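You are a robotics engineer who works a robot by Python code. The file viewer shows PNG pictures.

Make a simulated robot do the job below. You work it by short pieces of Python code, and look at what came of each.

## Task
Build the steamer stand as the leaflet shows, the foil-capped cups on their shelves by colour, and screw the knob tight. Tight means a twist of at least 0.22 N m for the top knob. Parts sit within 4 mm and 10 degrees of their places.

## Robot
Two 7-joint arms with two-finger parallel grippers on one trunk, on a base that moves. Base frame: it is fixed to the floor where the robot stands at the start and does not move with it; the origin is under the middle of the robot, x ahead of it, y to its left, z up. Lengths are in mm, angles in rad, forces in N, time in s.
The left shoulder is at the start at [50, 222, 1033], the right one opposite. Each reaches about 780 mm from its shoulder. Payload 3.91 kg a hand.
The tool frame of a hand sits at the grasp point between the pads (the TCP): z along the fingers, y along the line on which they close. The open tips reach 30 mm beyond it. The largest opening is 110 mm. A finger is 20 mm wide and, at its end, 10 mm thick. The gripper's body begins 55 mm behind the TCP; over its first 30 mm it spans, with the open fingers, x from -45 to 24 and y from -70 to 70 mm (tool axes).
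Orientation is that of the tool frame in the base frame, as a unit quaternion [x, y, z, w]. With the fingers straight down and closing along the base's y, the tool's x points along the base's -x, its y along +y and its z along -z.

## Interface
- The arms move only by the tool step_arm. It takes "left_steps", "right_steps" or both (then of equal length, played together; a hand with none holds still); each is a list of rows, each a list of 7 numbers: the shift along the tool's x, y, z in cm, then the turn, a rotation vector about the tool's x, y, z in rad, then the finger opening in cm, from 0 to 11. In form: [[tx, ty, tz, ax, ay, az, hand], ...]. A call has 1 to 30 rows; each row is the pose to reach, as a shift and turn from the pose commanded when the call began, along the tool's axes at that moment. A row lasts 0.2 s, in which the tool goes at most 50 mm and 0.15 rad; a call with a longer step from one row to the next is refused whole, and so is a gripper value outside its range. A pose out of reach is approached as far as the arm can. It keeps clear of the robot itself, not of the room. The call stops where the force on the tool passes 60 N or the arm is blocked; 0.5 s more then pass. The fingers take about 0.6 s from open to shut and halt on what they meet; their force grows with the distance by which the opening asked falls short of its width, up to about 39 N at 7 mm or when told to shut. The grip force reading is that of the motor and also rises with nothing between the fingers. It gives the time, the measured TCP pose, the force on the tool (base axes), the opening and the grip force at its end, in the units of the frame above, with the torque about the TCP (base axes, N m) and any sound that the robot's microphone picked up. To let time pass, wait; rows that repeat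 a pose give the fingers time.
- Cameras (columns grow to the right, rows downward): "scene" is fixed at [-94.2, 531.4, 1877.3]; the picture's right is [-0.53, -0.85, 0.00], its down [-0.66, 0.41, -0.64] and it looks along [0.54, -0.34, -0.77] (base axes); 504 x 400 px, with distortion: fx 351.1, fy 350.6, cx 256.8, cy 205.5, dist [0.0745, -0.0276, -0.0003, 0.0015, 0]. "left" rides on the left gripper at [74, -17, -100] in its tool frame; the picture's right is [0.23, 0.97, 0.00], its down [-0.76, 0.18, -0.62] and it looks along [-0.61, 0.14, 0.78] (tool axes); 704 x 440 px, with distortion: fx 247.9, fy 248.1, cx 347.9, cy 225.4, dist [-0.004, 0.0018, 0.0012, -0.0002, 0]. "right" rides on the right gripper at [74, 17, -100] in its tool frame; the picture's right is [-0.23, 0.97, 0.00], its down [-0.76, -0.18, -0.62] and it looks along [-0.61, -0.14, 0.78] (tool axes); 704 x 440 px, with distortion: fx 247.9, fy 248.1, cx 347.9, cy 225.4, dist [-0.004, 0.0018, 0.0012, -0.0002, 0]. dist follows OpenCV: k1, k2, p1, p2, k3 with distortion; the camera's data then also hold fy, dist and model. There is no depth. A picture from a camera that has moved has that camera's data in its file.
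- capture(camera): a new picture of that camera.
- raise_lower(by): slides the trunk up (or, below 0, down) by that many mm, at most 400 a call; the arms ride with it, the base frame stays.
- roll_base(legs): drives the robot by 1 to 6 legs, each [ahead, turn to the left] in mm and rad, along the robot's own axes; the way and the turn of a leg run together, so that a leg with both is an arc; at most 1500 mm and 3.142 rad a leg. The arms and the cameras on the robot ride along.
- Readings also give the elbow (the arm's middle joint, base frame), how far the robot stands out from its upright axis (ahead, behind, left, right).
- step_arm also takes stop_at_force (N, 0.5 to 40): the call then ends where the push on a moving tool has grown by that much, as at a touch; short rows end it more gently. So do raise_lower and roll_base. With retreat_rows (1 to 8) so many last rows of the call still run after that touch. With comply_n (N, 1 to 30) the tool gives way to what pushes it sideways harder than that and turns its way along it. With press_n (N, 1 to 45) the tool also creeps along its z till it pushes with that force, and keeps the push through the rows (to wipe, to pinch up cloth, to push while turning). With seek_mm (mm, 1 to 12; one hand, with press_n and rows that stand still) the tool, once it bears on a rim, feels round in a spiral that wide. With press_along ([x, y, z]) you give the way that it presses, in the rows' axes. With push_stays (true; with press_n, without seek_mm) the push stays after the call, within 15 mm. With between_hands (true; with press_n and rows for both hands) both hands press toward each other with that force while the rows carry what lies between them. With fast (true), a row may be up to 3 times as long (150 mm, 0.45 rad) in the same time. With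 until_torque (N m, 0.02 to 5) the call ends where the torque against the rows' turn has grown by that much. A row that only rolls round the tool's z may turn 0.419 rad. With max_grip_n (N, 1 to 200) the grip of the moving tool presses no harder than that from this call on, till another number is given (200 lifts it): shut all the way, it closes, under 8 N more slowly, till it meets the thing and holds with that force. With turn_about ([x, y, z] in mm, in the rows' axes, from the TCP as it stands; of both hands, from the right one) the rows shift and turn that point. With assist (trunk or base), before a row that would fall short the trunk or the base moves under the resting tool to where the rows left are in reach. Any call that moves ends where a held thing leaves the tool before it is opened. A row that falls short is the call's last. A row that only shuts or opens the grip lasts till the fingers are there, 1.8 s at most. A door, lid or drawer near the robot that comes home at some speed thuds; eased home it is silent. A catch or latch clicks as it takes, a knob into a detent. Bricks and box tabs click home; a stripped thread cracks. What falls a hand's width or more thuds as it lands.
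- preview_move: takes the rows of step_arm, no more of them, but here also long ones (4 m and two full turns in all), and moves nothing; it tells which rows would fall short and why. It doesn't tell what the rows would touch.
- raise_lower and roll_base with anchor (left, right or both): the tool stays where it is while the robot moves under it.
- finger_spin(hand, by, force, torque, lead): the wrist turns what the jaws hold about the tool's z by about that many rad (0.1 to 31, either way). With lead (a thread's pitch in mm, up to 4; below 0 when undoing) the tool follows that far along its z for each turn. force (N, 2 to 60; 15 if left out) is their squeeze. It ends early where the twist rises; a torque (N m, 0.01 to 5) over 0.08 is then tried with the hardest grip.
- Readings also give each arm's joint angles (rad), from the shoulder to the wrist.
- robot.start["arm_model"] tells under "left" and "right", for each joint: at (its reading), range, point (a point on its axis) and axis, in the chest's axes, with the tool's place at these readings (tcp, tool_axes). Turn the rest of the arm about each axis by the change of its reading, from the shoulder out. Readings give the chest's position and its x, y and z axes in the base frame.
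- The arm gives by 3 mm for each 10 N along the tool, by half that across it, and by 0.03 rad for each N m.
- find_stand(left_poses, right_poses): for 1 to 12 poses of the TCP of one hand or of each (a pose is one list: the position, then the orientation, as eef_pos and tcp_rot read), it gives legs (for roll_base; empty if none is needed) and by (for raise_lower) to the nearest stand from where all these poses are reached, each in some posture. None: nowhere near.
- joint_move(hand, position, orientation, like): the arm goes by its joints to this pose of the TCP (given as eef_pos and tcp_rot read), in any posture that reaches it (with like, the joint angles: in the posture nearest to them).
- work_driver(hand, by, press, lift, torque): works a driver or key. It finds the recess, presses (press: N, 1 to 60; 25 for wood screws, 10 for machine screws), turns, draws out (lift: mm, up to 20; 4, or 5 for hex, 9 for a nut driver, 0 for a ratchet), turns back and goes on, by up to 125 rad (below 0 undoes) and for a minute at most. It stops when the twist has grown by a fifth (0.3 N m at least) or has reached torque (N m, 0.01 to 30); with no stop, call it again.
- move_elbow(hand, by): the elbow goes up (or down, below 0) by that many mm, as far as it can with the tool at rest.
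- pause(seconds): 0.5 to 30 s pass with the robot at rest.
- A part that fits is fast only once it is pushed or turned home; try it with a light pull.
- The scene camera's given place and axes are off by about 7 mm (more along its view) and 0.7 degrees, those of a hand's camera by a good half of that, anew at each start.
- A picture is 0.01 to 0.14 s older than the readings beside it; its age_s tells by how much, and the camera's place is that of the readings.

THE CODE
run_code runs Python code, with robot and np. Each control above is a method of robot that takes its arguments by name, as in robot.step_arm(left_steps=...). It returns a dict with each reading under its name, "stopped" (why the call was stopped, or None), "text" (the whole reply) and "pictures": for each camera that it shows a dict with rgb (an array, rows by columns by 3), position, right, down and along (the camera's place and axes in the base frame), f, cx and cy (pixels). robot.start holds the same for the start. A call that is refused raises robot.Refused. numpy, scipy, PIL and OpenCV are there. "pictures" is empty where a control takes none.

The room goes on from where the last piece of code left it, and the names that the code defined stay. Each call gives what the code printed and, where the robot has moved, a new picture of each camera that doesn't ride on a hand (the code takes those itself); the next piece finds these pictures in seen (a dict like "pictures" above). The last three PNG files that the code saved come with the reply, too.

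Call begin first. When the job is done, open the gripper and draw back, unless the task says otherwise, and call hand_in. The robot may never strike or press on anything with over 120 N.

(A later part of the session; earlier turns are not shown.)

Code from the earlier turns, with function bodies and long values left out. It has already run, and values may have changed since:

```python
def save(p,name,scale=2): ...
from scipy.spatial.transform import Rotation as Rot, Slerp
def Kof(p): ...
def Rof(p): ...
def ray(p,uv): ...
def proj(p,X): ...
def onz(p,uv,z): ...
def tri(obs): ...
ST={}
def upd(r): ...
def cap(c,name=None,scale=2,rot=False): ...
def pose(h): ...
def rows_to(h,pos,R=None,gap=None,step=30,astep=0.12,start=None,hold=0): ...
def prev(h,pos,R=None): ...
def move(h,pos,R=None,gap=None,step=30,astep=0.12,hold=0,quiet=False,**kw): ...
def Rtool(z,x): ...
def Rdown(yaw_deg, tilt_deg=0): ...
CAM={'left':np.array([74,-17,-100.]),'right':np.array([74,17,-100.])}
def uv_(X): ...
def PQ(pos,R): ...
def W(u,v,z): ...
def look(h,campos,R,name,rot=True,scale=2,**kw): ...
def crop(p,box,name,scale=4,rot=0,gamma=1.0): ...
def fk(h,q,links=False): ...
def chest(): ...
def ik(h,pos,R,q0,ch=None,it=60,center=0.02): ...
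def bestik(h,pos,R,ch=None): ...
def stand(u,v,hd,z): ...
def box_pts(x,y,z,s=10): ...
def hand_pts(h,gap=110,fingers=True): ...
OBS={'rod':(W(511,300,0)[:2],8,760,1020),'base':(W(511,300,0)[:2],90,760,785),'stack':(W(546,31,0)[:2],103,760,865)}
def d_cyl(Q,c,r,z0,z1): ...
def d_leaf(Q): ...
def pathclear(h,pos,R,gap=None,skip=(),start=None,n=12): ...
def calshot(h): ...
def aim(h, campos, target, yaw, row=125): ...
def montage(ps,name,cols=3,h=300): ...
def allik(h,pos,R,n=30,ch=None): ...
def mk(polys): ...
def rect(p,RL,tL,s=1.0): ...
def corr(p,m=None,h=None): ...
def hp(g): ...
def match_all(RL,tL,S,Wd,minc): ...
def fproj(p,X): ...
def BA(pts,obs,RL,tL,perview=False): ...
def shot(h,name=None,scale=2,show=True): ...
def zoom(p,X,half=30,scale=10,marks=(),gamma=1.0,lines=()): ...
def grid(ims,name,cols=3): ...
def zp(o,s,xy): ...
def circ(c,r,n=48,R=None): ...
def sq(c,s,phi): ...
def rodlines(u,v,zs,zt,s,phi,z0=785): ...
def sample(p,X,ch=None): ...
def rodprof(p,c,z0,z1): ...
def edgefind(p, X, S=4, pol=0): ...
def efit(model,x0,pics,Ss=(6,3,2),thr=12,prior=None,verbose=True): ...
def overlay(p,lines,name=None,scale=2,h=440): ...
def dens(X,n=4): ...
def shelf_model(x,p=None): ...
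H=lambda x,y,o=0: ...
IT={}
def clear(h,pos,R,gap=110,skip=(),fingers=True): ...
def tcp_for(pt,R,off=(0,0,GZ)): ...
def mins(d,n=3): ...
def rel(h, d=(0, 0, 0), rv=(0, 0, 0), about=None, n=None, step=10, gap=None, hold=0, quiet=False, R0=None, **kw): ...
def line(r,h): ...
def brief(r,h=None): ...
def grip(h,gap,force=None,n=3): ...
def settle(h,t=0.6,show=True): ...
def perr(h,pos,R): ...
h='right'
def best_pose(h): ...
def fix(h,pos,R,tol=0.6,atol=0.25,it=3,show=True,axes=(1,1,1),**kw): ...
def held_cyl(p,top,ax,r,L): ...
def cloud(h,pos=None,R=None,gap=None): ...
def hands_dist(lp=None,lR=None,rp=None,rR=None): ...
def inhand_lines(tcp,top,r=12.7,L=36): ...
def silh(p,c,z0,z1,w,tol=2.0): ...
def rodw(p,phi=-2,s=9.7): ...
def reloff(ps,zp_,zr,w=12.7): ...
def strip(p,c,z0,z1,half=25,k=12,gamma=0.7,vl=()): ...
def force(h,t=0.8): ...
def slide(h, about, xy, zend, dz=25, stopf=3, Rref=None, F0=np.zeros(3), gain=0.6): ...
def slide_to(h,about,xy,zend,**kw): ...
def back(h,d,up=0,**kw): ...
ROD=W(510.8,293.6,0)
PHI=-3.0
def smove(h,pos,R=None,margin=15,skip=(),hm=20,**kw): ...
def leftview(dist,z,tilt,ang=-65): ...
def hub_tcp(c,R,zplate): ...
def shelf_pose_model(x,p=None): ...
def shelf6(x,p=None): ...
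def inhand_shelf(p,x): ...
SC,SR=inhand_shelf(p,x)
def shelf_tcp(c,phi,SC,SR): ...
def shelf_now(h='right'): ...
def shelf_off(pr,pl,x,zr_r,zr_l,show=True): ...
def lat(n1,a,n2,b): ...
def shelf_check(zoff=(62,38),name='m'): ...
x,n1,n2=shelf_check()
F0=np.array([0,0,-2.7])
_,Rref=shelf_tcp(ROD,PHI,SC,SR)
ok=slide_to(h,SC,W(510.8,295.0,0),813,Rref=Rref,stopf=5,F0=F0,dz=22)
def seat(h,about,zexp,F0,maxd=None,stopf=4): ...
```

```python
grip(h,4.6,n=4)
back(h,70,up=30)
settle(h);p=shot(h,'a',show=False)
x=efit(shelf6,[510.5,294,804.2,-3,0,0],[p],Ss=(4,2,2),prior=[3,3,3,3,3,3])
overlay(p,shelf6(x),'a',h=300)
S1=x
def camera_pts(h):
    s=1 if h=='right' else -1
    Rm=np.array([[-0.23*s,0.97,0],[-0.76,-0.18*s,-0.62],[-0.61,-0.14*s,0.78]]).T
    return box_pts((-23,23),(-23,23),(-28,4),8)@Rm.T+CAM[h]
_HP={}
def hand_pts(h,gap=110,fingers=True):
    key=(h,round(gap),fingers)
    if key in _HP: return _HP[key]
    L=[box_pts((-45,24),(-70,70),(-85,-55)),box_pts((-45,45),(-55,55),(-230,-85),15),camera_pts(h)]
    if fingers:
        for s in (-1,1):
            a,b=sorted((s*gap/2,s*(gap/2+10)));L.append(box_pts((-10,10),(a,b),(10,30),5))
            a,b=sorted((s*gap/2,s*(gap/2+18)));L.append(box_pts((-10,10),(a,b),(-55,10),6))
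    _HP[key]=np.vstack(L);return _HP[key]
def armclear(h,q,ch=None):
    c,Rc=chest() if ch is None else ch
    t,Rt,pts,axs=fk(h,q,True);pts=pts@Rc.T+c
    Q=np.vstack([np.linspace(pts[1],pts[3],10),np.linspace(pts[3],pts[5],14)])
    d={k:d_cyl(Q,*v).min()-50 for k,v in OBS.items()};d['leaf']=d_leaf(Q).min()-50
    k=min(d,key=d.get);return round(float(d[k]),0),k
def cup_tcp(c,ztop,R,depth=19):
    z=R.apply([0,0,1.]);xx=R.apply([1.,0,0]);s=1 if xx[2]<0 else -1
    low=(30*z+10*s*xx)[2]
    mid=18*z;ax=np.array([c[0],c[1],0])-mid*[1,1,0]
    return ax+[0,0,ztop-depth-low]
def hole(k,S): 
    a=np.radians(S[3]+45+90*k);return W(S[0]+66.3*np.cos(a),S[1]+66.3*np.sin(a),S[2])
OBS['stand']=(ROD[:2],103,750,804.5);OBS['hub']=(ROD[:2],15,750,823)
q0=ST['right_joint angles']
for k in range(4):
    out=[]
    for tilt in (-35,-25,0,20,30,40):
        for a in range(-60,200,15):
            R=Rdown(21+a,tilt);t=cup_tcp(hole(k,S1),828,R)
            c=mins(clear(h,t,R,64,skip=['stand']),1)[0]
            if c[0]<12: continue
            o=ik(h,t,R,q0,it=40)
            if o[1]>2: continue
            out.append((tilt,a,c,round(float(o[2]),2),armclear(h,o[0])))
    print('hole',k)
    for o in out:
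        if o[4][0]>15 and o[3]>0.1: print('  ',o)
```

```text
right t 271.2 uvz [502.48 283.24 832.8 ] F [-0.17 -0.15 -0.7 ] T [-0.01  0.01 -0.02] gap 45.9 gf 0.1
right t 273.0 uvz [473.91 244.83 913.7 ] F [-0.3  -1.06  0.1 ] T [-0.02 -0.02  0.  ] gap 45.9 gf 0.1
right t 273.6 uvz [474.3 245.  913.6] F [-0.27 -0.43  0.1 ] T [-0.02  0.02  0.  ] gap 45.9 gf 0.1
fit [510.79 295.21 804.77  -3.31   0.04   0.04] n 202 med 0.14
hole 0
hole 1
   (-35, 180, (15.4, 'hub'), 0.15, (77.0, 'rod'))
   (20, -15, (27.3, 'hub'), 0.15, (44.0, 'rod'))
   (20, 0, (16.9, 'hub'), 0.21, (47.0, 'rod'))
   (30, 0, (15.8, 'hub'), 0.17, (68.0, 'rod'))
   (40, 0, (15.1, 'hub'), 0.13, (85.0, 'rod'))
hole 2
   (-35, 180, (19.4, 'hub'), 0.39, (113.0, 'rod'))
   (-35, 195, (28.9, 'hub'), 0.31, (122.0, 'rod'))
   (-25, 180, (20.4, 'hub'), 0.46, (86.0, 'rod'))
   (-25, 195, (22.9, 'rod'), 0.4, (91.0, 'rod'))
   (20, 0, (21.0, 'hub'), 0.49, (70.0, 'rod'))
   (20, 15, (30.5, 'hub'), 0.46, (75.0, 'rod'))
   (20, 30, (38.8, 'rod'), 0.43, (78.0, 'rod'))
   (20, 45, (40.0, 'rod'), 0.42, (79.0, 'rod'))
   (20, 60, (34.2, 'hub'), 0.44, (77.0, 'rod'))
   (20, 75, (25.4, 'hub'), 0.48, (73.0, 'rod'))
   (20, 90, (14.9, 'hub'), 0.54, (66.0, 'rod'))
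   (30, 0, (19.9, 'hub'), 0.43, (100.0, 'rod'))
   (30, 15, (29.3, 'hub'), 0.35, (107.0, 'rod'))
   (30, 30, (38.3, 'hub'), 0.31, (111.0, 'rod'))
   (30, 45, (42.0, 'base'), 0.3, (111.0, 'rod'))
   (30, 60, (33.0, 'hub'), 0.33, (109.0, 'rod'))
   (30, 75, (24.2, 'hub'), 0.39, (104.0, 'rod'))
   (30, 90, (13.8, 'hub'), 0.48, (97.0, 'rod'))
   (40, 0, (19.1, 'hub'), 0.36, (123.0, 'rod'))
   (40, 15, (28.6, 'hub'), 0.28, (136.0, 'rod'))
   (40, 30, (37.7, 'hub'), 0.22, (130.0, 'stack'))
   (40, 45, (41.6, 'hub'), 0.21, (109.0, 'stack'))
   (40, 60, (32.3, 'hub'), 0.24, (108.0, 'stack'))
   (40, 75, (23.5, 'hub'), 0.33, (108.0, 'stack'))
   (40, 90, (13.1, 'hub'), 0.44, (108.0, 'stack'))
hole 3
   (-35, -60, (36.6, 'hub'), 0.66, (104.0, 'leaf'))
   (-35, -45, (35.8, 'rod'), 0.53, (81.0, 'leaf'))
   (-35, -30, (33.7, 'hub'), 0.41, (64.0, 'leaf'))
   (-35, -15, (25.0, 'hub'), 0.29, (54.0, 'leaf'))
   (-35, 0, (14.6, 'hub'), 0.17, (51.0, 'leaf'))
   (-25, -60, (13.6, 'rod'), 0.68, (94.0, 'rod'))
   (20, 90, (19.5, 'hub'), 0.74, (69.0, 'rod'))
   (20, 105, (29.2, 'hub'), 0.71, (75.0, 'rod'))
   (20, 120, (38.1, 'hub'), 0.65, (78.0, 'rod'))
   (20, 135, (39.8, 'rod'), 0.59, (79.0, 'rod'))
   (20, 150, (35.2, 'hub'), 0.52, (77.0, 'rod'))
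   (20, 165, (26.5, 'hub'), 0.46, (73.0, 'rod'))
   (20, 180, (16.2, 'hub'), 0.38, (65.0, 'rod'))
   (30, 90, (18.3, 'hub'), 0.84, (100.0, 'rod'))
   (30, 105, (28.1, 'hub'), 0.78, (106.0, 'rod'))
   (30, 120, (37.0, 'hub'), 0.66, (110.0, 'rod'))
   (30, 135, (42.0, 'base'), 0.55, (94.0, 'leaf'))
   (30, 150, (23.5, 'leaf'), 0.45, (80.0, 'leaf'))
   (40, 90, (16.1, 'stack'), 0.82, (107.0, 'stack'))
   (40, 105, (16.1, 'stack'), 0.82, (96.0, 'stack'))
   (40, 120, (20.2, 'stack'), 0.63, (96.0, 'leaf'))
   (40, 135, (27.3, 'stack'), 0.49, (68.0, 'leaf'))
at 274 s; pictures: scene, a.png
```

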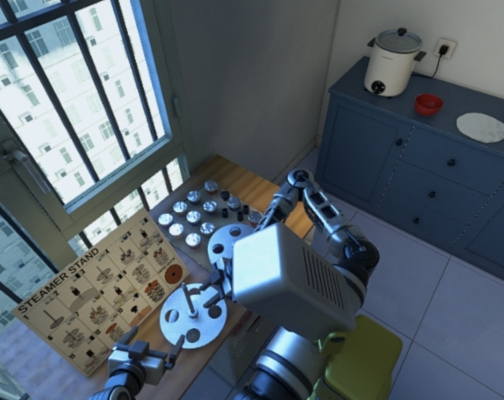

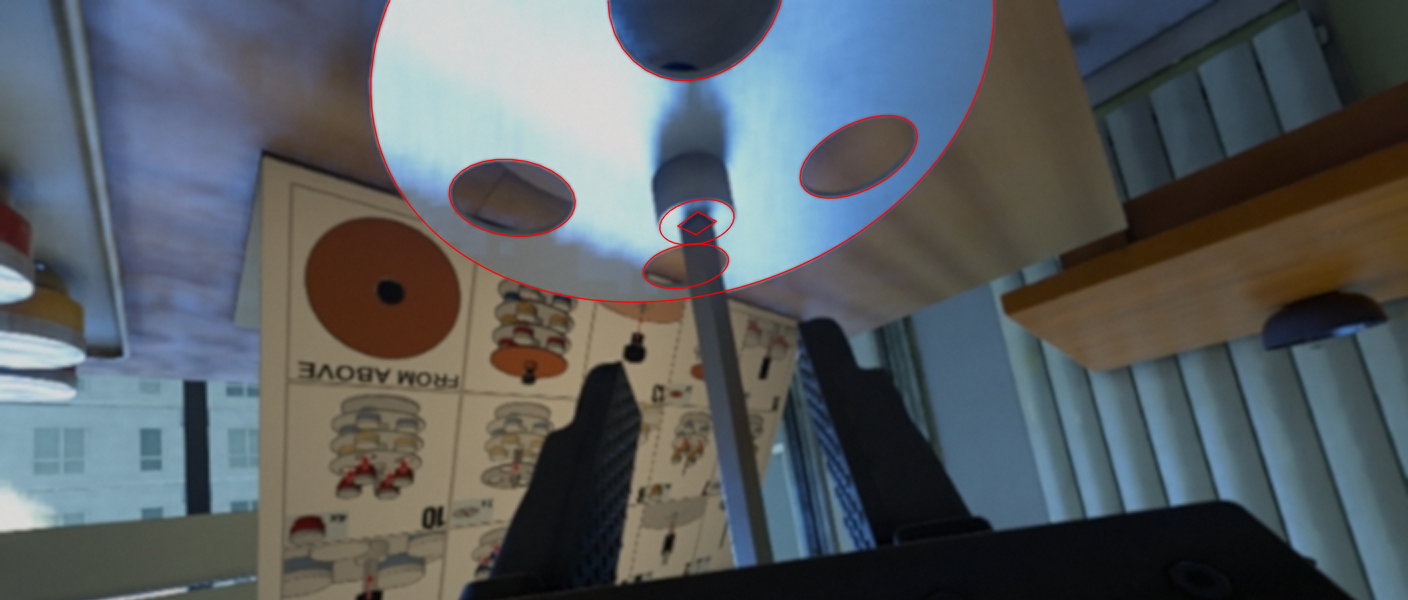

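```python
ROD=W(510.6,294.6,0);OBS['rod']=(ROD[:2],8,760,1009)
IT['c1'][:2]=(508.8,-133.5);IT['c2'][:2]=(585.5,-132)
for k in ('c1','c2'): OBS[k]=(W(*IT[k][:3])[:2],26,750,796.5)
OBS['stack']=(W(553,24.9,0)[:2],103,750,806);OBS['stackhub']=(W(553,24.9,0)[:2],15,750,824)
def options(h,c,ztop,tilts,angs,skip,gap=64,q0=None,cmin=4,depth=19):
    q0=ST[h+'_joint angles'] if q0 is None else q0;out=[]
    for tilt in tilts:
        for a in angs:
            R=Rdown(21+a,tilt);t=cup_tcp(c,ztop,R,depth)
            cc=mins(clear(h,t,R,gap,skip=skip),1)[0]
            if cc[0]<cmin: continue
            o=ik(h,t,R,q0,it=40)
            if o[1]>2: continue
            out.append((tilt,a,cc,round(float(o[2]),2),armclear(h,o[0]),round(float(o[0][3]),2)))
    return out
for k in ('c3','c5','c8','c6'):
    print(k)
    for o in options('right',W(*IT[k][:3]),796.3,(20,30,40,45),range(-45,91,15),[k],gap=62): print('  ',o)
print('left spot')
for o in options('left',W(445,165,0),795,(20,30),range(-75,16,15),[]): print('  ',o)
for k,angs in ((0,range(-150,-80,15)),(1,range(-90,1,15))):
    print('left hole',k)
    for o in options('left',hole(k,S1),828,(20,30),angs,['stand']): print('  ',o)
```

```text
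c3
   (20, -45, (4.4, 'sp1'), 0.66, (137.0, 'stack'), 1.27)
   (20, 30, (5.3, 'sp3'), 0.87, (145.0, 'c2'), 1.21)
   (20, 45, (4.5, 'sp2'), 0.81, (146.0, 'c3'), 1.1)
   (30, -45, (4.2, 'sp1'), 0.65, (117.0, 'stack'), 1.41)
   (30, 30, (4.1, 'sp3'), 1.07, (130.0, 'c2'), 1.32)
   (30, 45, (4.1, 'sp2'), 0.94, (138.0, 'c2'), 1.17)
   (40, 60, (4.0, 'knob'), 0.76, (133.0, 'c1'), 0.96)
   (45, 30, (4.1, 'sp3'), 1.09, (105.0, 'c2'), 1.42)
c5
   (20, -45, (7.6, 'sp3'), 0.66, (138.0, 'stack'), 0.83)
   (20, -15, (4.5, 'c8'), 0.79, (138.0, 'stack'), 0.98)
   (20, 0, (7.6, 'c8'), 0.84, (140.0, 'stack'), 0.99)
   (20, 15, (11.1, 'c8'), 0.86, (143.0, 'c3'), 0.95)
   (20, 30, (17.2, 'c8'), 0.82, (141.0, 'c3'), 0.86)
   (20, 45, (24.3, 'table'), 0.68, (141.0, 'c3'), 0.71)
   (20, 60, (19.4, 'c6'), 0.42, (141.0, 'c3'), 0.46)
   (30, -45, (6.0, 'sp3'), 0.66, (120.0, 'stack'), 1.01)
   (30, -15, (4.4, 'c8'), 0.87, (118.0, 'stack'), 1.2)
   (30, 0, (8.7, 'c8'), 0.98, (121.0, 'stack'), 1.21)
   (30, 15, (10.4, 'c8'), 1.05, (127.0, 'stack'), 1.16)
   (30, 30, (16.2, 'c8'), 1.01, (126.0, 'c3'), 1.05)
   (30, 45, (24.3, 'table'), 0.84, (126.0, 'c3'), 0.87)
   (30, 60, (18.7, 'c6'), 0.55, (126.0, 'c3'), 0.58)
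   (40, -45, (4.2, 'sp3'), 0.64, (97.0, 'stack'), 1.13)
   (40, 0, (7.0, 'stack'), 1.12, (97.0, 'stack'), 1.36)
   (40, 15, (10.0, 'c8'), 1.14, (104.0, 'stack'), 1.3)
   (40, 30, (15.5, 'c8'), 1.14, (108.0, 'c3'), 1.17)
   (40, 45, (19.8, 'c3'), 0.93, (106.0, 'c3'), 0.97)
   (40, 60, (17.9, 'sp3'), 0.59, (107.0, 'c3'), 0.63)
   (45, 30, (6.0, 'c2'), 1.18, (95.0, 'c2'), 1.22)
   (45, 45, (10.3, 'sp1'), 0.96, (96.0, 'c3'), 1.0)
   (45, 60, (14.8, 'c3'), 0.59, (97.0, 'c3'), 0.63)
c8
   (20, -45, (13.3, 'c5'), 0.56, (78.0, 'leaf'), 0.59)
   (20, -30, (8.8, 'c5'), 0.67, (95.0, 'leaf'), 0.76)
   (20, -15, (5.9, 'c5'), 0.74, (114.0, 'leaf'), 0.84)
   (20, 15, (6.0, 'c5'), 0.81, (136.0, 'stack'), 0.86)
   (20, 30, (14.8, 'c5'), 0.75, (138.0, 'stack'), 0.78)
   (20, 45, (12.4, 'c9'), 0.6, (140.0, 'stack'), 0.64)
   (20, 60, (5.7, 'c7'), 0.31, (141.0, 'c5'), 0.34)
   (30, -45, (12.4, 'c5'), 0.62, (64.0, 'leaf'), 0.81)
   (30, -30, (7.7, 'c11'), 0.73, (89.0, 'leaf'), 0.98)
   (30, -15, (6.2, 'c5'), 0.83, (114.0, 'stackhub'), 1.09)
   (30, 15, (4.8, 'c5'), 0.95, (119.0, 'stack'), 1.1)
   (30, 30, (12.7, 'c5'), 0.95, (122.0, 'stack'), 1.01)
   (30, 45, (11.3, 'c9'), 0.82, (126.0, 'stack'), 0.85)
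   (30, 60, (4.8, 'c7'), 0.54, (127.0, 'c5'), 0.58)
   (40, -45, (11.1, 'c11'), 0.61, (51.0, 'leaf'), 0.93)
   (40, -30, (6.5, 'c11'), 0.72, (84.0, 'leaf'), 1.13)
   (40, 30, (9.4, 'c5'), 1.05, (100.0, 'stack'), 1.16)
   (40, 45, (8.4, 'c7'), 0.95, (108.0, 'stack'), 0.98)
   (45, -45, (5.3, 'c10'), 0.59, (46.0, 'leaf'), 0.96)
   (45, 45, (6.9, 'c7'), 0.99, (96.0, 'c3'), 1.02)
c6
   (40, 15, (5.5, 'c9'), 0.53, (107.0, 'c3'), 0.56)
   (45, 15, (5.5, 'c9'), 0.66, (94.0, 'c3'), 0.69)
left spot
left hole 0
   (20, -105, (28.5, 'hub'), 0.0, (75.0, 'rod'), 1.71)
   (20, -90, (18.1, 'hub'), 0.0, (69.0, 'rod'), 1.8)
   (30, -105, (27.3, 'hub'), 0.0, (106.0, 'rod'), 1.66)
   (30, -90, (16.9, 'hub'), 0.08, (99.0, 'rod'), 1.79)
left hole 1
   (20, -90, (22.7, 'hub'), 0.16, (71.0, 'rod'), 2.19)
   (20, -75, (32.4, 'hub'), 0.17, (77.0, 'rod'), 2.26)
   (20, -60, (40.1, 'rod'), 0.16, (80.0, 'rod'), 2.33)
   (20, -45, (41.4, 'rod'), 0.14, (80.0, 'rod'), 2.38)
   (20, -30, (36.2, 'hub'), 0.11, (78.0, 'rod'), 2.41)
   (20, -15, (27.3, 'hub'), 0.08, (74.0, 'rod'), 2.42)
   (20, 0, (16.9, 'hub'), 0.0, (68.0, 'rod'), 2.4)
   (30, -90, (21.5, 'hub'), 0.24, (102.0, 'rod'), 2.18)
   (30, -75, (31.2, 'hub'), 0.23, (108.0, 'rod'), 2.29)
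   (30, -60, (40.2, 'hub'), 0.13, (112.0, 'rod'), 2.38)
   (30, -45, (42.0, 'base'), 0.05, (113.0, 'rod'), 2.46)
   (30, -30, (35.1, 'hub'), 0.01, (111.0, 'rod'), 2.51)
   (30, 0, (15.8, 'hub'), 0.0, (98.0, 'rod'), 2.5)
at 274 s; pictures: none, as the robot has not moved
```

```python
QL=[1.4,0.7,-1.4,1.9,1.3,-1.0,0]
for sp in [(445,165),(440,150),(480,165)]:
    print('left spot',sp)
    for o in options('left',W(*sp,0),795,(30,),range(-90,16,15),[],q0=QL,cmin=-20): print('  ',o)
print('right spot')
for o in options('right',W(445,165,0),795,(30,),range(0,91,15),[],cmin=-20): print('  ',o)
for k,angs in ((0,range(-150,-80,15)),(1,range(-90,1,15))):
    print('left hole',k)
    for o in options('left',hole(k,S1),828,(30,),angs,['stand'],q0=QL): print('  ',o)
print('left side spot')
for o in options('right',W(460,460,0),795,(30,40),range(-15,61,15),[],cmin=-20): print('  ',o)
```

```text
left spot (445, 165)
   (30, -90, (2.6, 'rod'), 0.45, (10.0, 'rod'), 2.06)
   (30, -75, (-0.9, 'stand'), 0.37, (35.0, 'rod'), 2.14)
   (30, -60, (-6.1, 'stand'), 0.32, (55.0, 'rod'), 2.2)
   (30, -45, (-10.0, 'stand'), 0.3, (64.0, 'rod'), 2.22)
   (30, -30, (-8.7, 'stand'), 0.31, (61.0, 'rod'), 2.2)
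   (30, -15, (-5.5, 'stand'), 0.36, (49.0, 'rod'), 2.15)
   (30, 0, (-2.4, 'stand'), 0.4, (39.0, 'rod'), 2.07)
   (30, 15, (1.9, 'stand'), 0.31, (33.0, 'rod'), 1.97)
left spot (440, 150)
   (30, -90, (7.7, 'rod'), 0.47, (15.0, 'rod'), 2.04)
   (30, -75, (11.2, 'stand'), 0.39, (38.0, 'rod'), 2.12)
   (30, -60, (5.8, 'stand'), 0.34, (56.0, 'rod'), 2.17)
   (30, -45, (3.8, 'stand'), 0.32, (62.0, 'rod'), 2.19)
   (30, -30, (6.8, 'stand'), 0.35, (56.0, 'rod'), 2.17)
   (30, -15, (7.3, 'stand'), 0.4, (43.0, 'rod'), 2.11)
   (30, 0, (11.6, 'stand'), 0.34, (35.0, 'rod'), 2.03)
   (30, 15, (17.0, 'stand'), 0.26, (30.0, 'rod'), 1.93)
left spot (480, 165)
   (30, -90, (-3.8, 'rod'), 0.58, (-23.0, 'rod'), 1.93)
   (30, -75, (-1.5, 'stand'), 0.49, (3.0, 'rod'), 2.02)
   (30, -60, (-10.2, 'stand'), 0.43, (25.0, 'rod'), 2.09)
   (30, -45, (-11.2, 'stand'), 0.4, (40.0, 'rod'), 2.12)
   (30, -30, (-13.9, 'stand'), 0.41, (44.0, 'rod'), 2.11)
   (30, -15, (-12.8, 'stand'), 0.45, (38.0, 'rod'), 2.06)
   (30, 0, (-14.9, 'stand'), 0.45, (29.0, 'rod'), 1.99)
   (30, 15, (-14.4, 'stand'), 0.35, (24.0, 'rod'), 1.89)
right spot
   (30, 0, (-2.4, 'stand'), 0.17, (150.0, 'stand'), 2.34)
   (30, 15, (1.9, 'stand'), 0.12, (146.0, 'stack'), 2.4)
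   (30, 30, (9.7, 'stand'), 0.1, (137.0, 'stack'), 2.42)
   (30, 45, (19.8, 'stand'), 0.11, (132.0, 'stack'), 2.4)
   (30, 60, (19.7, 'stack'), 0.16, (126.0, 'stack'), 2.36)
   (30, 75, (21.3, 'stack'), 0.23, (120.0, 'stack'), 2.28)
   (30, 90, (13.4, 'stand'), 0.32, (116.0, 'stack'), 2.19)
left hole 0
   (30, -150, (15.4, 'leaf'), 0.42, (76.0, 'leaf'), 1.31)
   (30, -135, (37.4, 'leaf'), 0.5, (90.0, 'leaf'), 1.42)
   (30, -120, (36.1, 'hub'), 0.58, (108.0, 'leaf'), 1.54)
   (30, -105, (27.3, 'hub'), 0.68, (106.0, 'rod'), 1.66)
   (30, -90, (16.9, 'hub'), 0.72, (99.0, 'rod'), 1.79)
left hole 1
   (30, -90, (21.5, 'hub'), 0.33, (102.0, 'rod'), 2.18)
   (30, -75, (31.2, 'hub'), 0.23, (108.0, 'rod'), 2.29)
   (30, -60, (40.2, 'hub'), 0.13, (112.0, 'rod'), 2.38)
   (30, -45, (42.0, 'base'), 0.05, (113.0, 'rod'), 2.46)
   (30, -30, (35.1, 'hub'), 0.01, (111.0, 'rod'), 2.51)
   (30, 0, (15.8, 'hub'), 0.01, (98.0, 'rod'), 2.5)
left side spot
   (30, 30, (18.3, 'stand'), 0.0, (66.0, 'rod'), 1.4)
   (30, 45, (17.3, 'stand'), 0.08, (55.0, 'rod'), 1.46)
   (30, 60, (21.0, 'stand'), 0.15, (39.0, 'rod'), 1.47)
   (40, 30, (17.4, 'stand'), 0.05, (87.0, 'stack'), 1.5)
   (40, 45, (14.6, 'stand'), 0.15, (74.0, 'rod'), 1.58)
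   (40, 60, (16.3, 'stand'), 0.23, (54.0, 'rod'), 1.6)
at 274 s; pictures: none, as the robot has not moved
```

```python
smove('left',W(460,560,1160),Rdown(21-65,40),quiet=True)
pp,RR=W(470,600,1170),Rdown(21-70,30)
o=ik('left',pp,RR,[2.0,1.1,-1.4,1.9,1.8,-1.4,0]);print(o[0],o[1:3],uv_(o[3]),ST['left_joint angles'])
try:
    brief(robot.joint_move(hand='left',position=list(pp),orientation=list(RR.as_quat()),like=[float(x) for x in o[0]]),'left');print(ST['left_joint angles'],uv_(np.array(ST['left_elbow'])))
except robot.Refused as e: print(e)
Rg=Rdown(21+42,30);tg=cup_tcp(W(*IT['c5'][:3]),796.3,Rg)
smove(h,W(500,180,960),Rdown(70,40),quiet=True,margin=10)
smove(h,tg+[0,0,120],Rg,gap=6.4,quiet=True)
smove(h,tg+[0,0,45],Rg,quiet=True)
settle(h);p=shot(h,'a',show=False)
def cupfit(p,c,ztop,r=25.8,Ss=(4,2,2)):
    c=uv_(np.array(c));x=efit(lambda x,p:[circ(W(*x[:3]),x[3],48)],[c[0],c[1],ztop,r],[p],Ss=Ss,thr=10,prior=[3,3,0.15,0.15]);return x
x=cupfit(p,W(*IT['c5'][:3]),796.3);print(IT['c5'])
overlay(p,[circ(W(*x[:3]),x[3])],'a',h=300)
```

```text
[ 2.65  1.3  -1.93  1.47  2.27 -1.94 -0.76] (np.float64(5.952610469722482e-13), np.float64(0.06976098385541607)) [ 221.82  716.11 1144.39] [-0.367, 1.716, 1.117, 1.698, 2.342, -1.726, -0.576]
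it found no way there; nothing moved
right t 281.2 uvz [751.43 -76.68 852.2 ] F [ 0.37 -0.14  0.  ] T [-0.02 -0.02 -0.01] gap 63.4 gf 0.1
fit [760.25 -68.88 796.29  25.76] n 52 med 0.14
[760.23 -69.57 796.22  25.87]
at 281 s; pictures: scene, a.png
```

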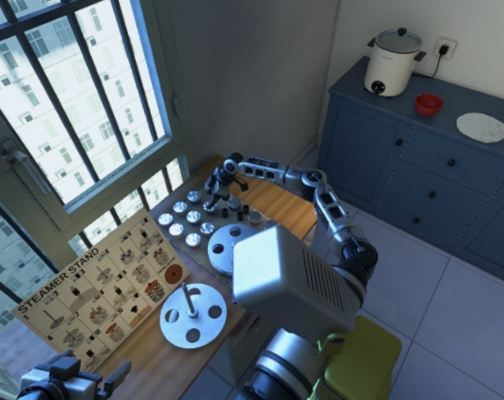

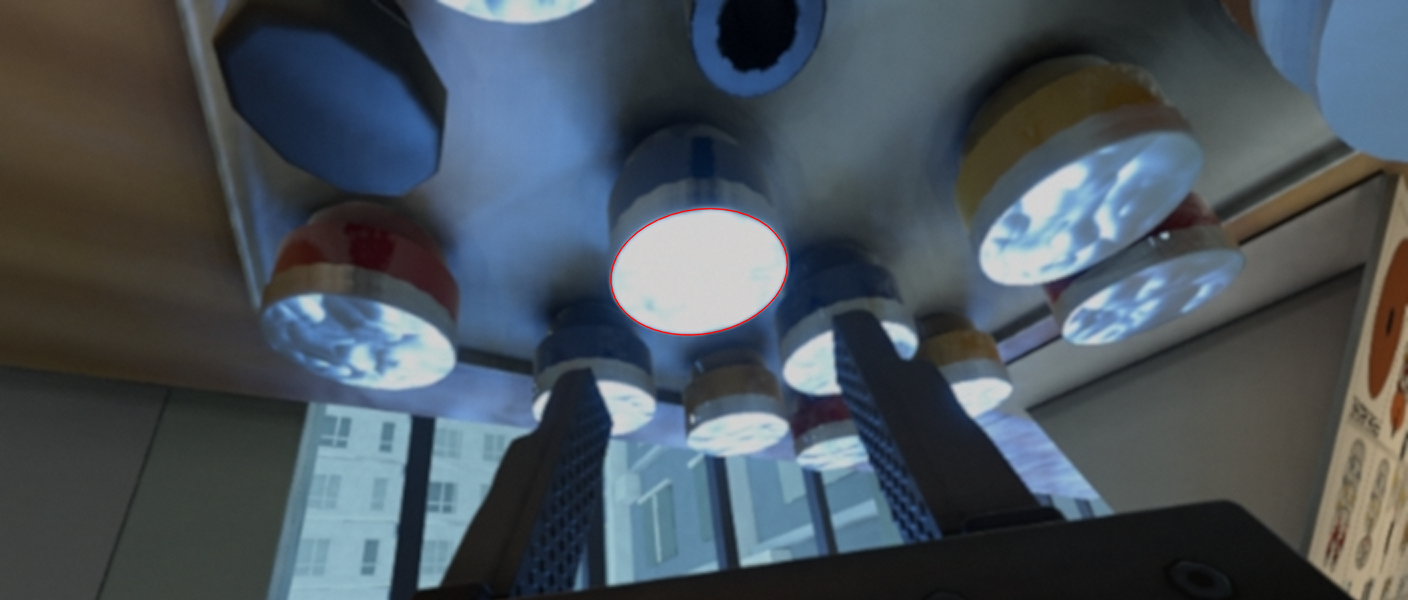

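```python
def approach(h,tg,Rg,pre=8,stopf=4):
    pp,RR=best_pose(h)
    r=rel(h,tg+[0,0,pre]-pp,(Rg*RR.inv()).as_rotvec(),step=6,stop_at_force=stopf,quiet=True,R0=RR)
    settle(h,0.5,False);pp,RR=best_pose(h)
    if r['stopped']: print('early stop, at',uv_(pp-tg));return False
    r=rel(h,tg-pp,step=3,stop_at_force=stopf,quiet=True,R0=RR)
    settle(h,0.5,False);pp,RR=best_pose(h);print('approach err',uv_(pp-tg),np.degrees(uv_((RR*Rg.inv()).as_rotvec())))
    return np.linalg.norm(pp-tg)<3.5
def held_cupfit(h,top0,ax0):
    p=shot(h);t,R=p['tcp'];p['mask']=np.full((440,704),255,np.uint8)
    def model(x,p=None):
        a=Rot.from_rotvec([x[3],x[4],0]).apply([0,0,1.]);Rr=R*Rot.align_vectors([ax0],[[0,0,1]])[0]*Rot.from_rotvec([x[3],x[4],0])
        return [circ(t+R.apply(x[:3]),25.8,64,R=Rr)]
    x=efit(model,[*top0,0,0],[p],Ss=(4,2,2),thr=10,prior=[1.5,1.5,1.5,0.01,0.01])
    return p,x,model(x)
tg=cup_tcp(W(*x[:3]),796.3,Rg)
if approach(h,tg,Rg):
    F0,T0=force(h,1)
    pg,Rg_=best_pose(h)
    grip(h,0,force=10,n=7)
    CUP=(Rg_.inv().apply(W(*x[:3])-pg),Rg_.inv().apply([0,0,1.]));print(CUP)
    rel(h,[0,0,70],step=8);del OBS['c5']
    F1,T1=force(h,1.5);print('load',F1-F0)
    p,xx,L=held_cupfit(h,*CUP)
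    overlay(p,L,'a',h=300)
```

```text
approach err [ 0.31 -0.43  0.11] [ 0.09 -0.2  -0.2 ]
right t 288.9 uvz [753.47 -75.54 807.6 ] F [ 0.05  0.41 -0.4 ] T [ 0.03  0.01 -0.03] gap 51.0 gf 8.8
(array([-1.61,  0.53, 15.06]), array([-0.5 , -0.  , -0.86]))
right t 291.1 uvz [752.32 -75.2  878.8 ] F [-0.76 -1.42 -1.5 ] T [-0.02 -0.   -0.03] gap 51.0 gf 8.9
load [ 0.4  0.2 -0.2]
fit [-3.43  0.3  16.67 -0.01 -0.01] n 67 med 0.22
at 293 s; pictures: scene, a.png
```

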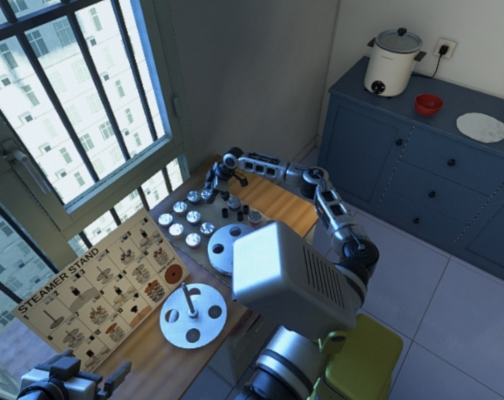

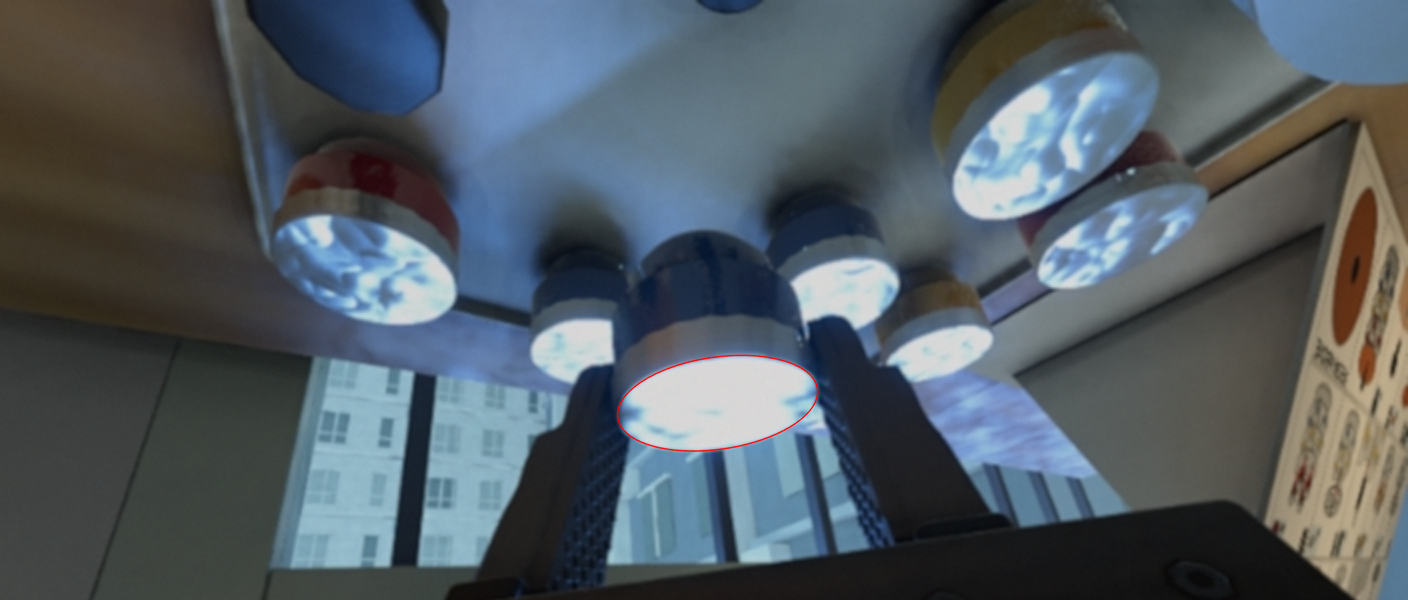

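```python
CUPT=np.array([-2.2,0.3,15.6]);CUPA=CUP[1]
def cup_pose(c,ztop,a,top=None,ax=None):
    top=CUPT if top is None else top;ax=CUPA if ax is None else ax
    tilt=np.degrees(np.arctan2(-ax[0],-ax[2]));R=Rdown(21+a,tilt)
    R=Rot.align_vectors([[0,0,1]],[R.apply(ax)])[0]*R
    return np.array([c[0],c[1],ztop])-R.apply(top),R
def via(h,pts,**kw):
    for pt in pts: smove(h,*pt,quiet=True,**kw)
H1=hole(1,S1)
via(h,[cup_pose(W(640,20,0),940,35),cup_pose(W(440,200,0),930,15),cup_pose(W(425,343,0),910,0),cup_pose(H1,870,0)],margin=10)
print(ST['right_joint angles'],uv_(np.array(ST['right_elbow'])))
leftview(360,900,50,ang=-85)
print(hands_dist())
settle(h);pr=shot('right','a',show=False);pl=shot('left','b',show=False)
x=efit(shelf6,S1,[pr],Ss=(3,2,2),prior=[2,2,1,1,0.3,0.3])
t,R=pr['tcp'];c=t+R.apply(CUPT);print(uv_(c),uv_(hole(1,x)))
L=shelf6(x)+[circ(c,25.8)]
overlay(pr,L,'a',h=300)
grid([strip(pl,c,790,890,half=40,k=9,vl=(-25.8,-22.1,22.1,25.8)),strip(pr,c,790,890,half=40,k=9,vl=(-25.8,-22.1,22.1,25.8))],'b',2)
```

```text
[1.749, -0.227, -1.723, 1.752, 1.22, -1.557, 1.997] [ 446.46   74.23 1106.6 ]
left hand radial clearance 206.83536711348106 [-0.819, 1.707, 0.593, 1.74, 2.534, -1.145, -1.538] [ 221.6   725.47 1080.2 ]
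94.0
right t 302.5 uvz [458.38 344.73 882.9 ] F [-0.49 -0.99 -1.6 ] T [0.01 0.02 0.02] gap 51.0 gf 8.6
fit [511.1  294.17 804.29  -3.33   0.07  -0.12] n 167 med 0.18
[467.66 344.13 870.75] [467.02 343.69 804.29]
at 302 s; pictures: scene, a.png, b.png
```

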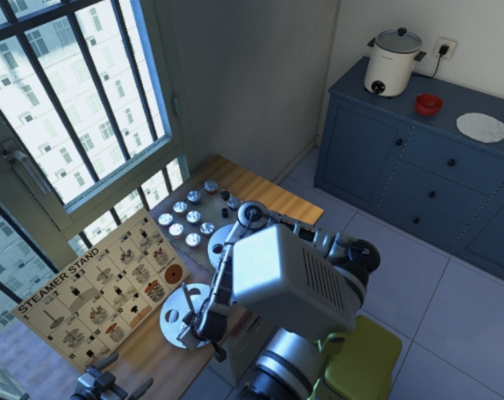

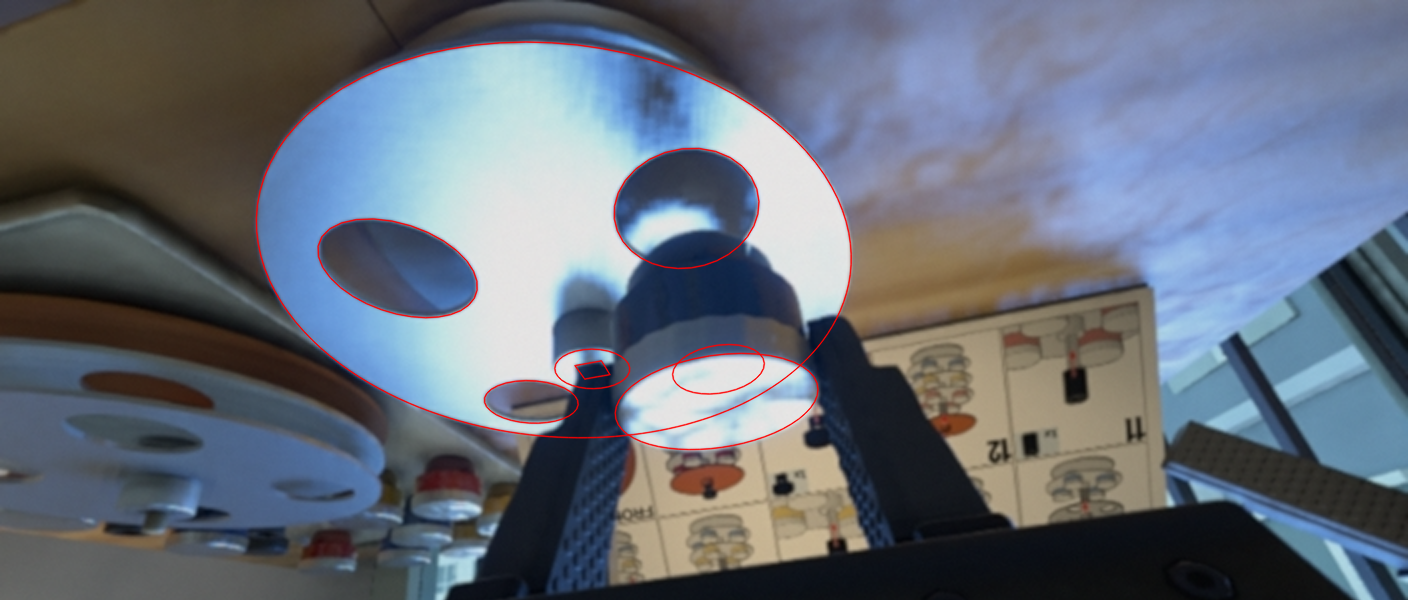

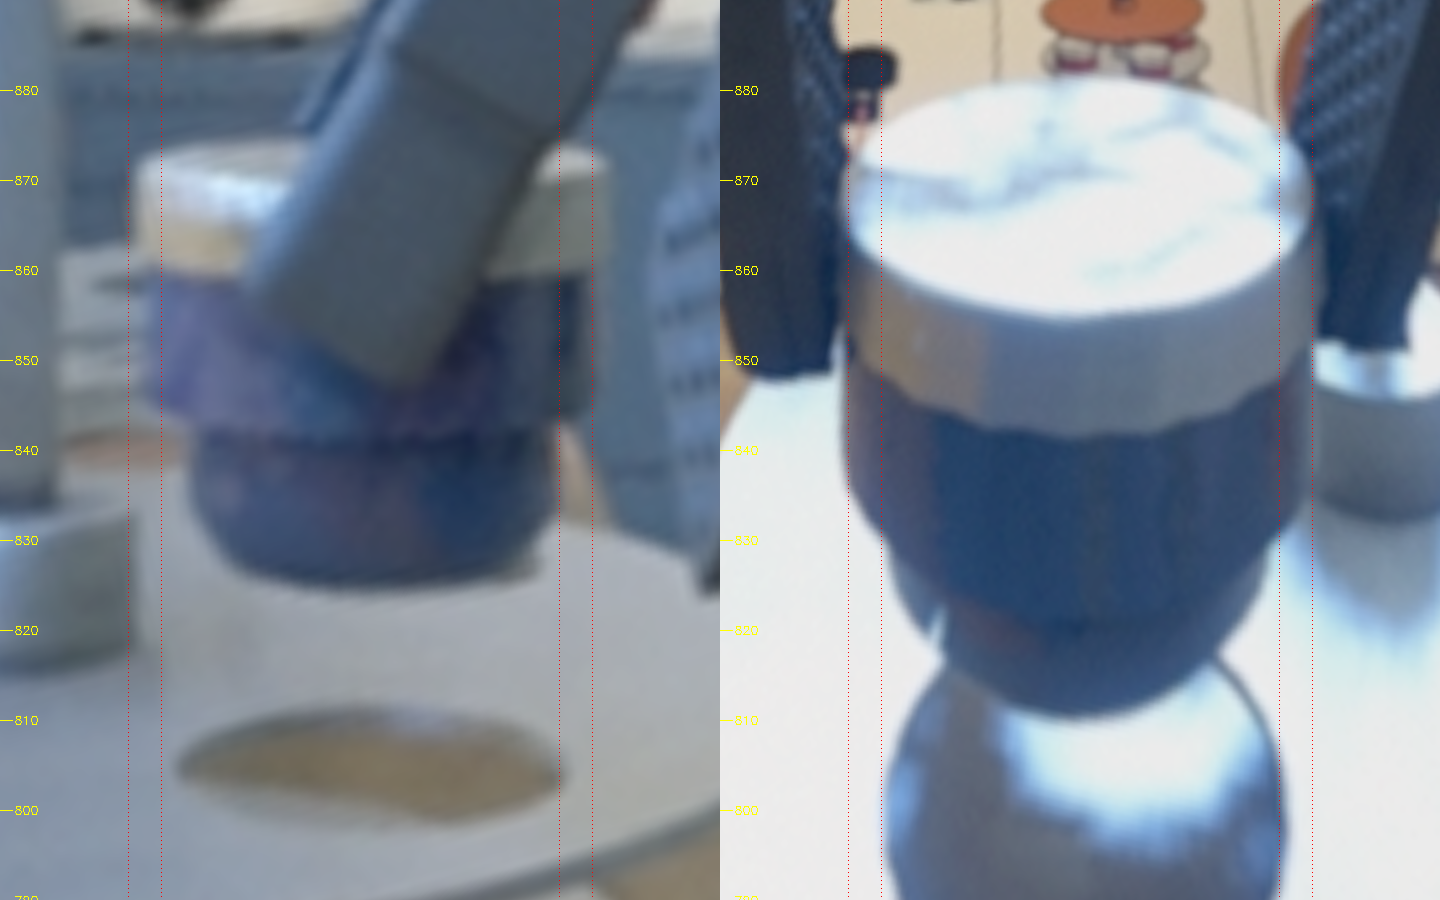

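```python
def set_cup(h,hc,top,zplate,open_gap=6.4):
    pp,RR=best_pose(h);c=pp+RR.apply(top)
    d=np.array([hc[0],hc[1],zplate+27+20])-c
    rel(h,d,step=6,stop_at_force=4,quiet=True,R0=RR);settle(h,0.5,False)
    for i in range(4):
        pp,RR=best_pose(h);c=pp+RR.apply(top);e=np.array([hc[0],hc[1],zplate+27])-c
        print('  cup err',uv_(-e),'F',uv_(np.array(ST[h+'_contact_force'])))
        if i>0 and -e[2]<2.0: break
        rel(h,e*[0.6,0.6,1]+[0,0,-2],step=2,stop_at_force=3,quiet=True,R0=RR);settle(h,0.6,False)
    else: return False
    grip(h,open_gap,n=4);return True
ok=set_cup(h,hole(1,x),CUPT,804.4)
if ok:
    back(h,45,up=15)
    settle(h);pr=shot('right','a',show=False);pl=shot('left','b',show=False)
    xc=cupfit(pr,H1,831.4);print(uv_(hole(1,x)))
    overlay(pr,[circ(W(*xc[:3]),25.8)],'a',h=300)
    grid([strip(pl,H1,770,860,half=40,k=9,vl=(-25.8,25.8))],'b',1)
```

```text
cup err [-0.64  2.67 19.39] F [ 0.05  0.41 -0.2 ]
  cup err [-0.11  0.98 -2.33] F [-0.06 -1.26 -0.8 ]
right t 308.5 uvz [457.38 344.9  841.2 ] F [-0.1  -0.82 -0.1 ] T [-0.01 -0.02 -0.01] gap 64.0 gf 0.0
right t 309.9 uvz [434.43 344.82 895.6 ] F [0.92 0.72 1.  ] T [ 0.02 -0.02  0.  ] gap 64.0 gf 0.0
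right t 310.5 uvz [434.5 345.  895.4] F [ 1.54 -0.16 -1.1 ] T [0.01 0.02 0.  ] gap 64.0 gf 0.0
fit [463.71 345.2  831.37  25.47] n 41 med 0.22
[467.02 343.69 804.29]
at 310 s; pictures: scene, a.png, b.png
```

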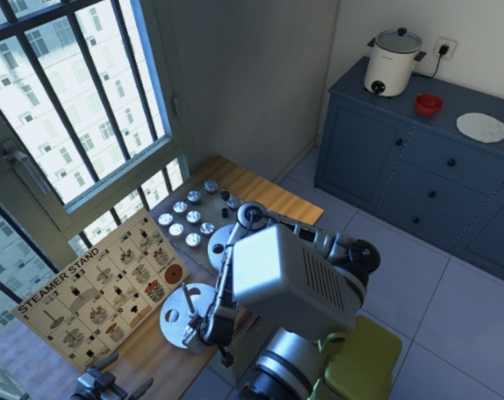

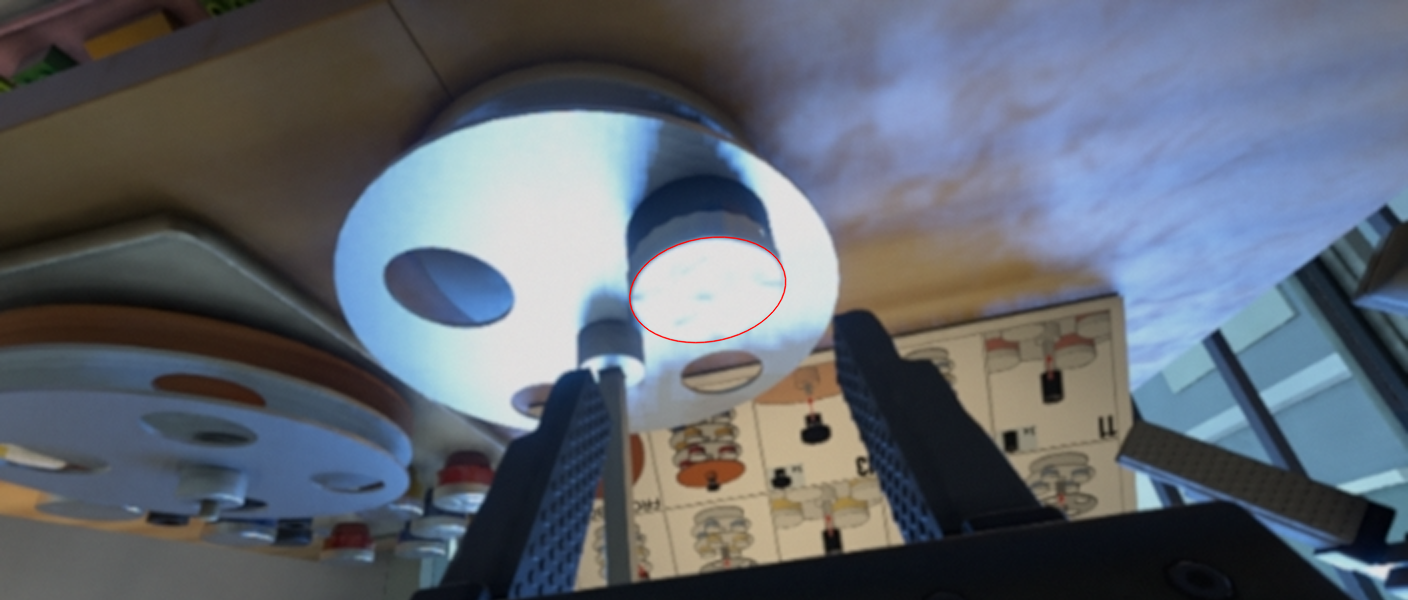

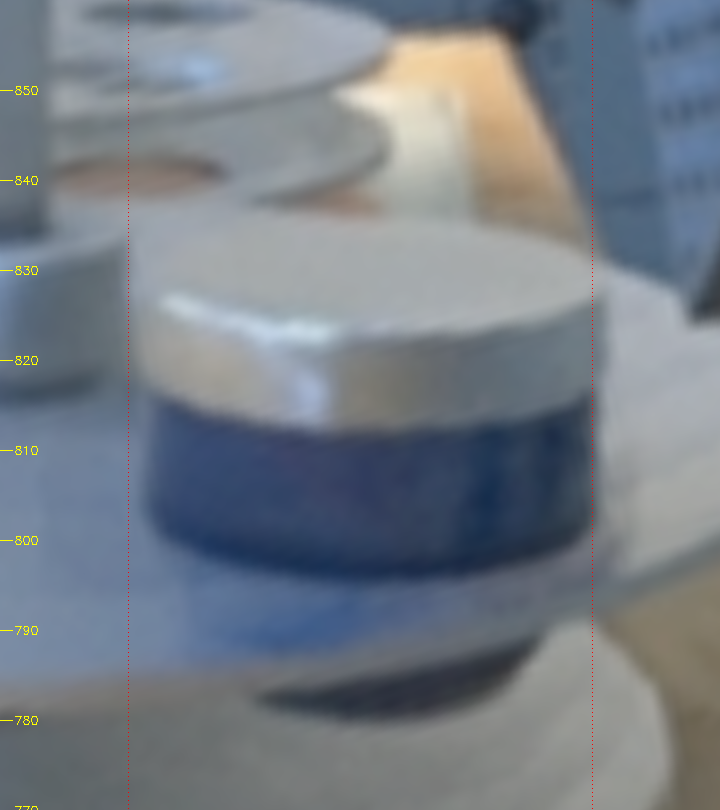

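```python
OBS['k1']=(H1[:2],26,790,831)
via(h,[(W(410,330,930),Rdown(21,30)),(W(430,180,950),Rdown(21+25,30)),(W(560,0,980),Rdown(21+35,30))],margin=10)
def jpath(h,qa,qb):
    c,Rc=chest();T=np.array([Rc@fk(h,qa+(qb-qa)*s)[0]+c for s in np.linspace(0,1,21)])
    return round(float(np.linalg.norm(T-np.linspace(T[0],T[-1],21),axis=1).max())),round(float(T[:,2].min()))
smove('left',W(430,600,1090),Rdown(21-60,35),quiet=True)
qa=np.array(ST['left_joint angles']);print(qa,uv_(np.array(ST['left_elbow'])))
for tgt in [(W(430,600,1090),Rdown(21-60,35)),(W(480,520,1080),Rdown(21-70,30))]:
  for seed in ([1.5,1.4,-1.2,2.0,2.0,-1.4,-0.5],[1.2,1.3,-0.8,2.0,2.0,-1.4,-0.5],[1.8,1.3,-1.4,2.0,2.0,-1.4,-0.5]):
    o=ik('left',*tgt,seed,center=0.003);print(o[0],round(o[1],1),round(o[2],2),uv_(o[3]),jpath('left',qa,o[0]))
```

```text
[-0.41  1.45  1.17  1.87  2.13 -1.84 -0.55] [ 172.62  734.31 1048.7 ]
[ 1.28  1.76 -0.69  1.88  2.27 -1.66 -0.68] 0.0 0.35 [ 132.7   729.55 1093.29] (34, 1090)
[ 1.17  1.79 -0.62  1.88  2.29 -1.63 -0.71] 0.0 0.38 [ 127.68  728.07 1101.25] (36, 1090)
[ 1.45  1.73 -0.83  1.88  2.24 -1.69 -0.66] 0.0 0.31 [ 139.67  731.05 1083.04] (32, 1090)
[ 1.99  1.41 -1.4   1.89  2.15 -1.66 -0.56] 0.0 0.34 [ 228.7   724.87 1095.67] (18, 1078)
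[ 1.91  1.41 -1.31  1.89  2.15 -1.67 -0.55] 0.0 0.33 [ 230.7   724.73 1092.67] (16, 1078)
[ 2.07  1.42 -1.5   1.89  2.16 -1.65 -0.57] 0.0 0.36 [ 226.55  724.96 1098.95] (20, 1079)
at 318 s; pictures: scene
```

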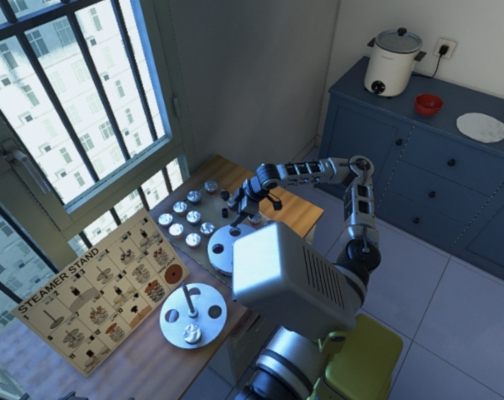

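```python
pp,RR=W(480,520,1080),Rdown(21-70,30)
try:
    brief(robot.joint_move(hand='left',position=list(pp),orientation=list(RR.as_quat()),like=[1.91,1.41,-1.31,1.89,2.15,-1.67,-0.55]),'left');print(ST['left_joint angles'],uv_(np.array(ST['left_elbow'])))
    Rg=Rdown(21-82,30);tg=cup_tcp(H1,829.5,Rg)
    via('left',[(W(460,420,930),Rg)],gap=6.4)
    via('left',[(tg+[0,0,45],Rg)],margin=10)
    print(ST['left_joint angles'],uv_(np.array(ST['left_elbow'])))
    settle('left');p=shot('left','a',show=False)
    x=efit(shelf6,S1,[p],Ss=(3,2,2),prior=[2,2,1,1,1,1])
    xc=cupfit(p,H1,829.5);print(uv_(hole(1,x)))
    overlay(p,shelf6(x)+[circ(W(*xc[:3]),25.8)],'a',h=300)
except robot.Refused as e: print(e)
```

```text
left t 322.3 uvz [ 479.59  519.97 1081.3 ] F [ 0.91 -0.14 -0.4 ] T [-0.   -0.03 -0.03] gap 109.9 gf 0.1
[1.107, 1.229, -0.344, 1.894, 1.991, -1.901, -0.429] [ 274.65  711.86 1038.4 ]
[0.737, 0.974, -0.686, 2.251, 1.506, -1.456, -0.367] [300.49 671.19 950.3 ]
left t 325.9 uvz [466.84 354.76 886.2 ] F [-0.45  0.5   0.9 ] T [ 0.02  0.02 -0.01] gap 64.1 gf 0.0
fit [510.21 293.98 804.23  -3.53  -0.5   -0.51] n 191 med 0.17
fit [465.06 345.17 829.48  25.73] n 38 med 0.17
[466.3  343.66 804.23]
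at 326 s; pictures: scene, a.png
```

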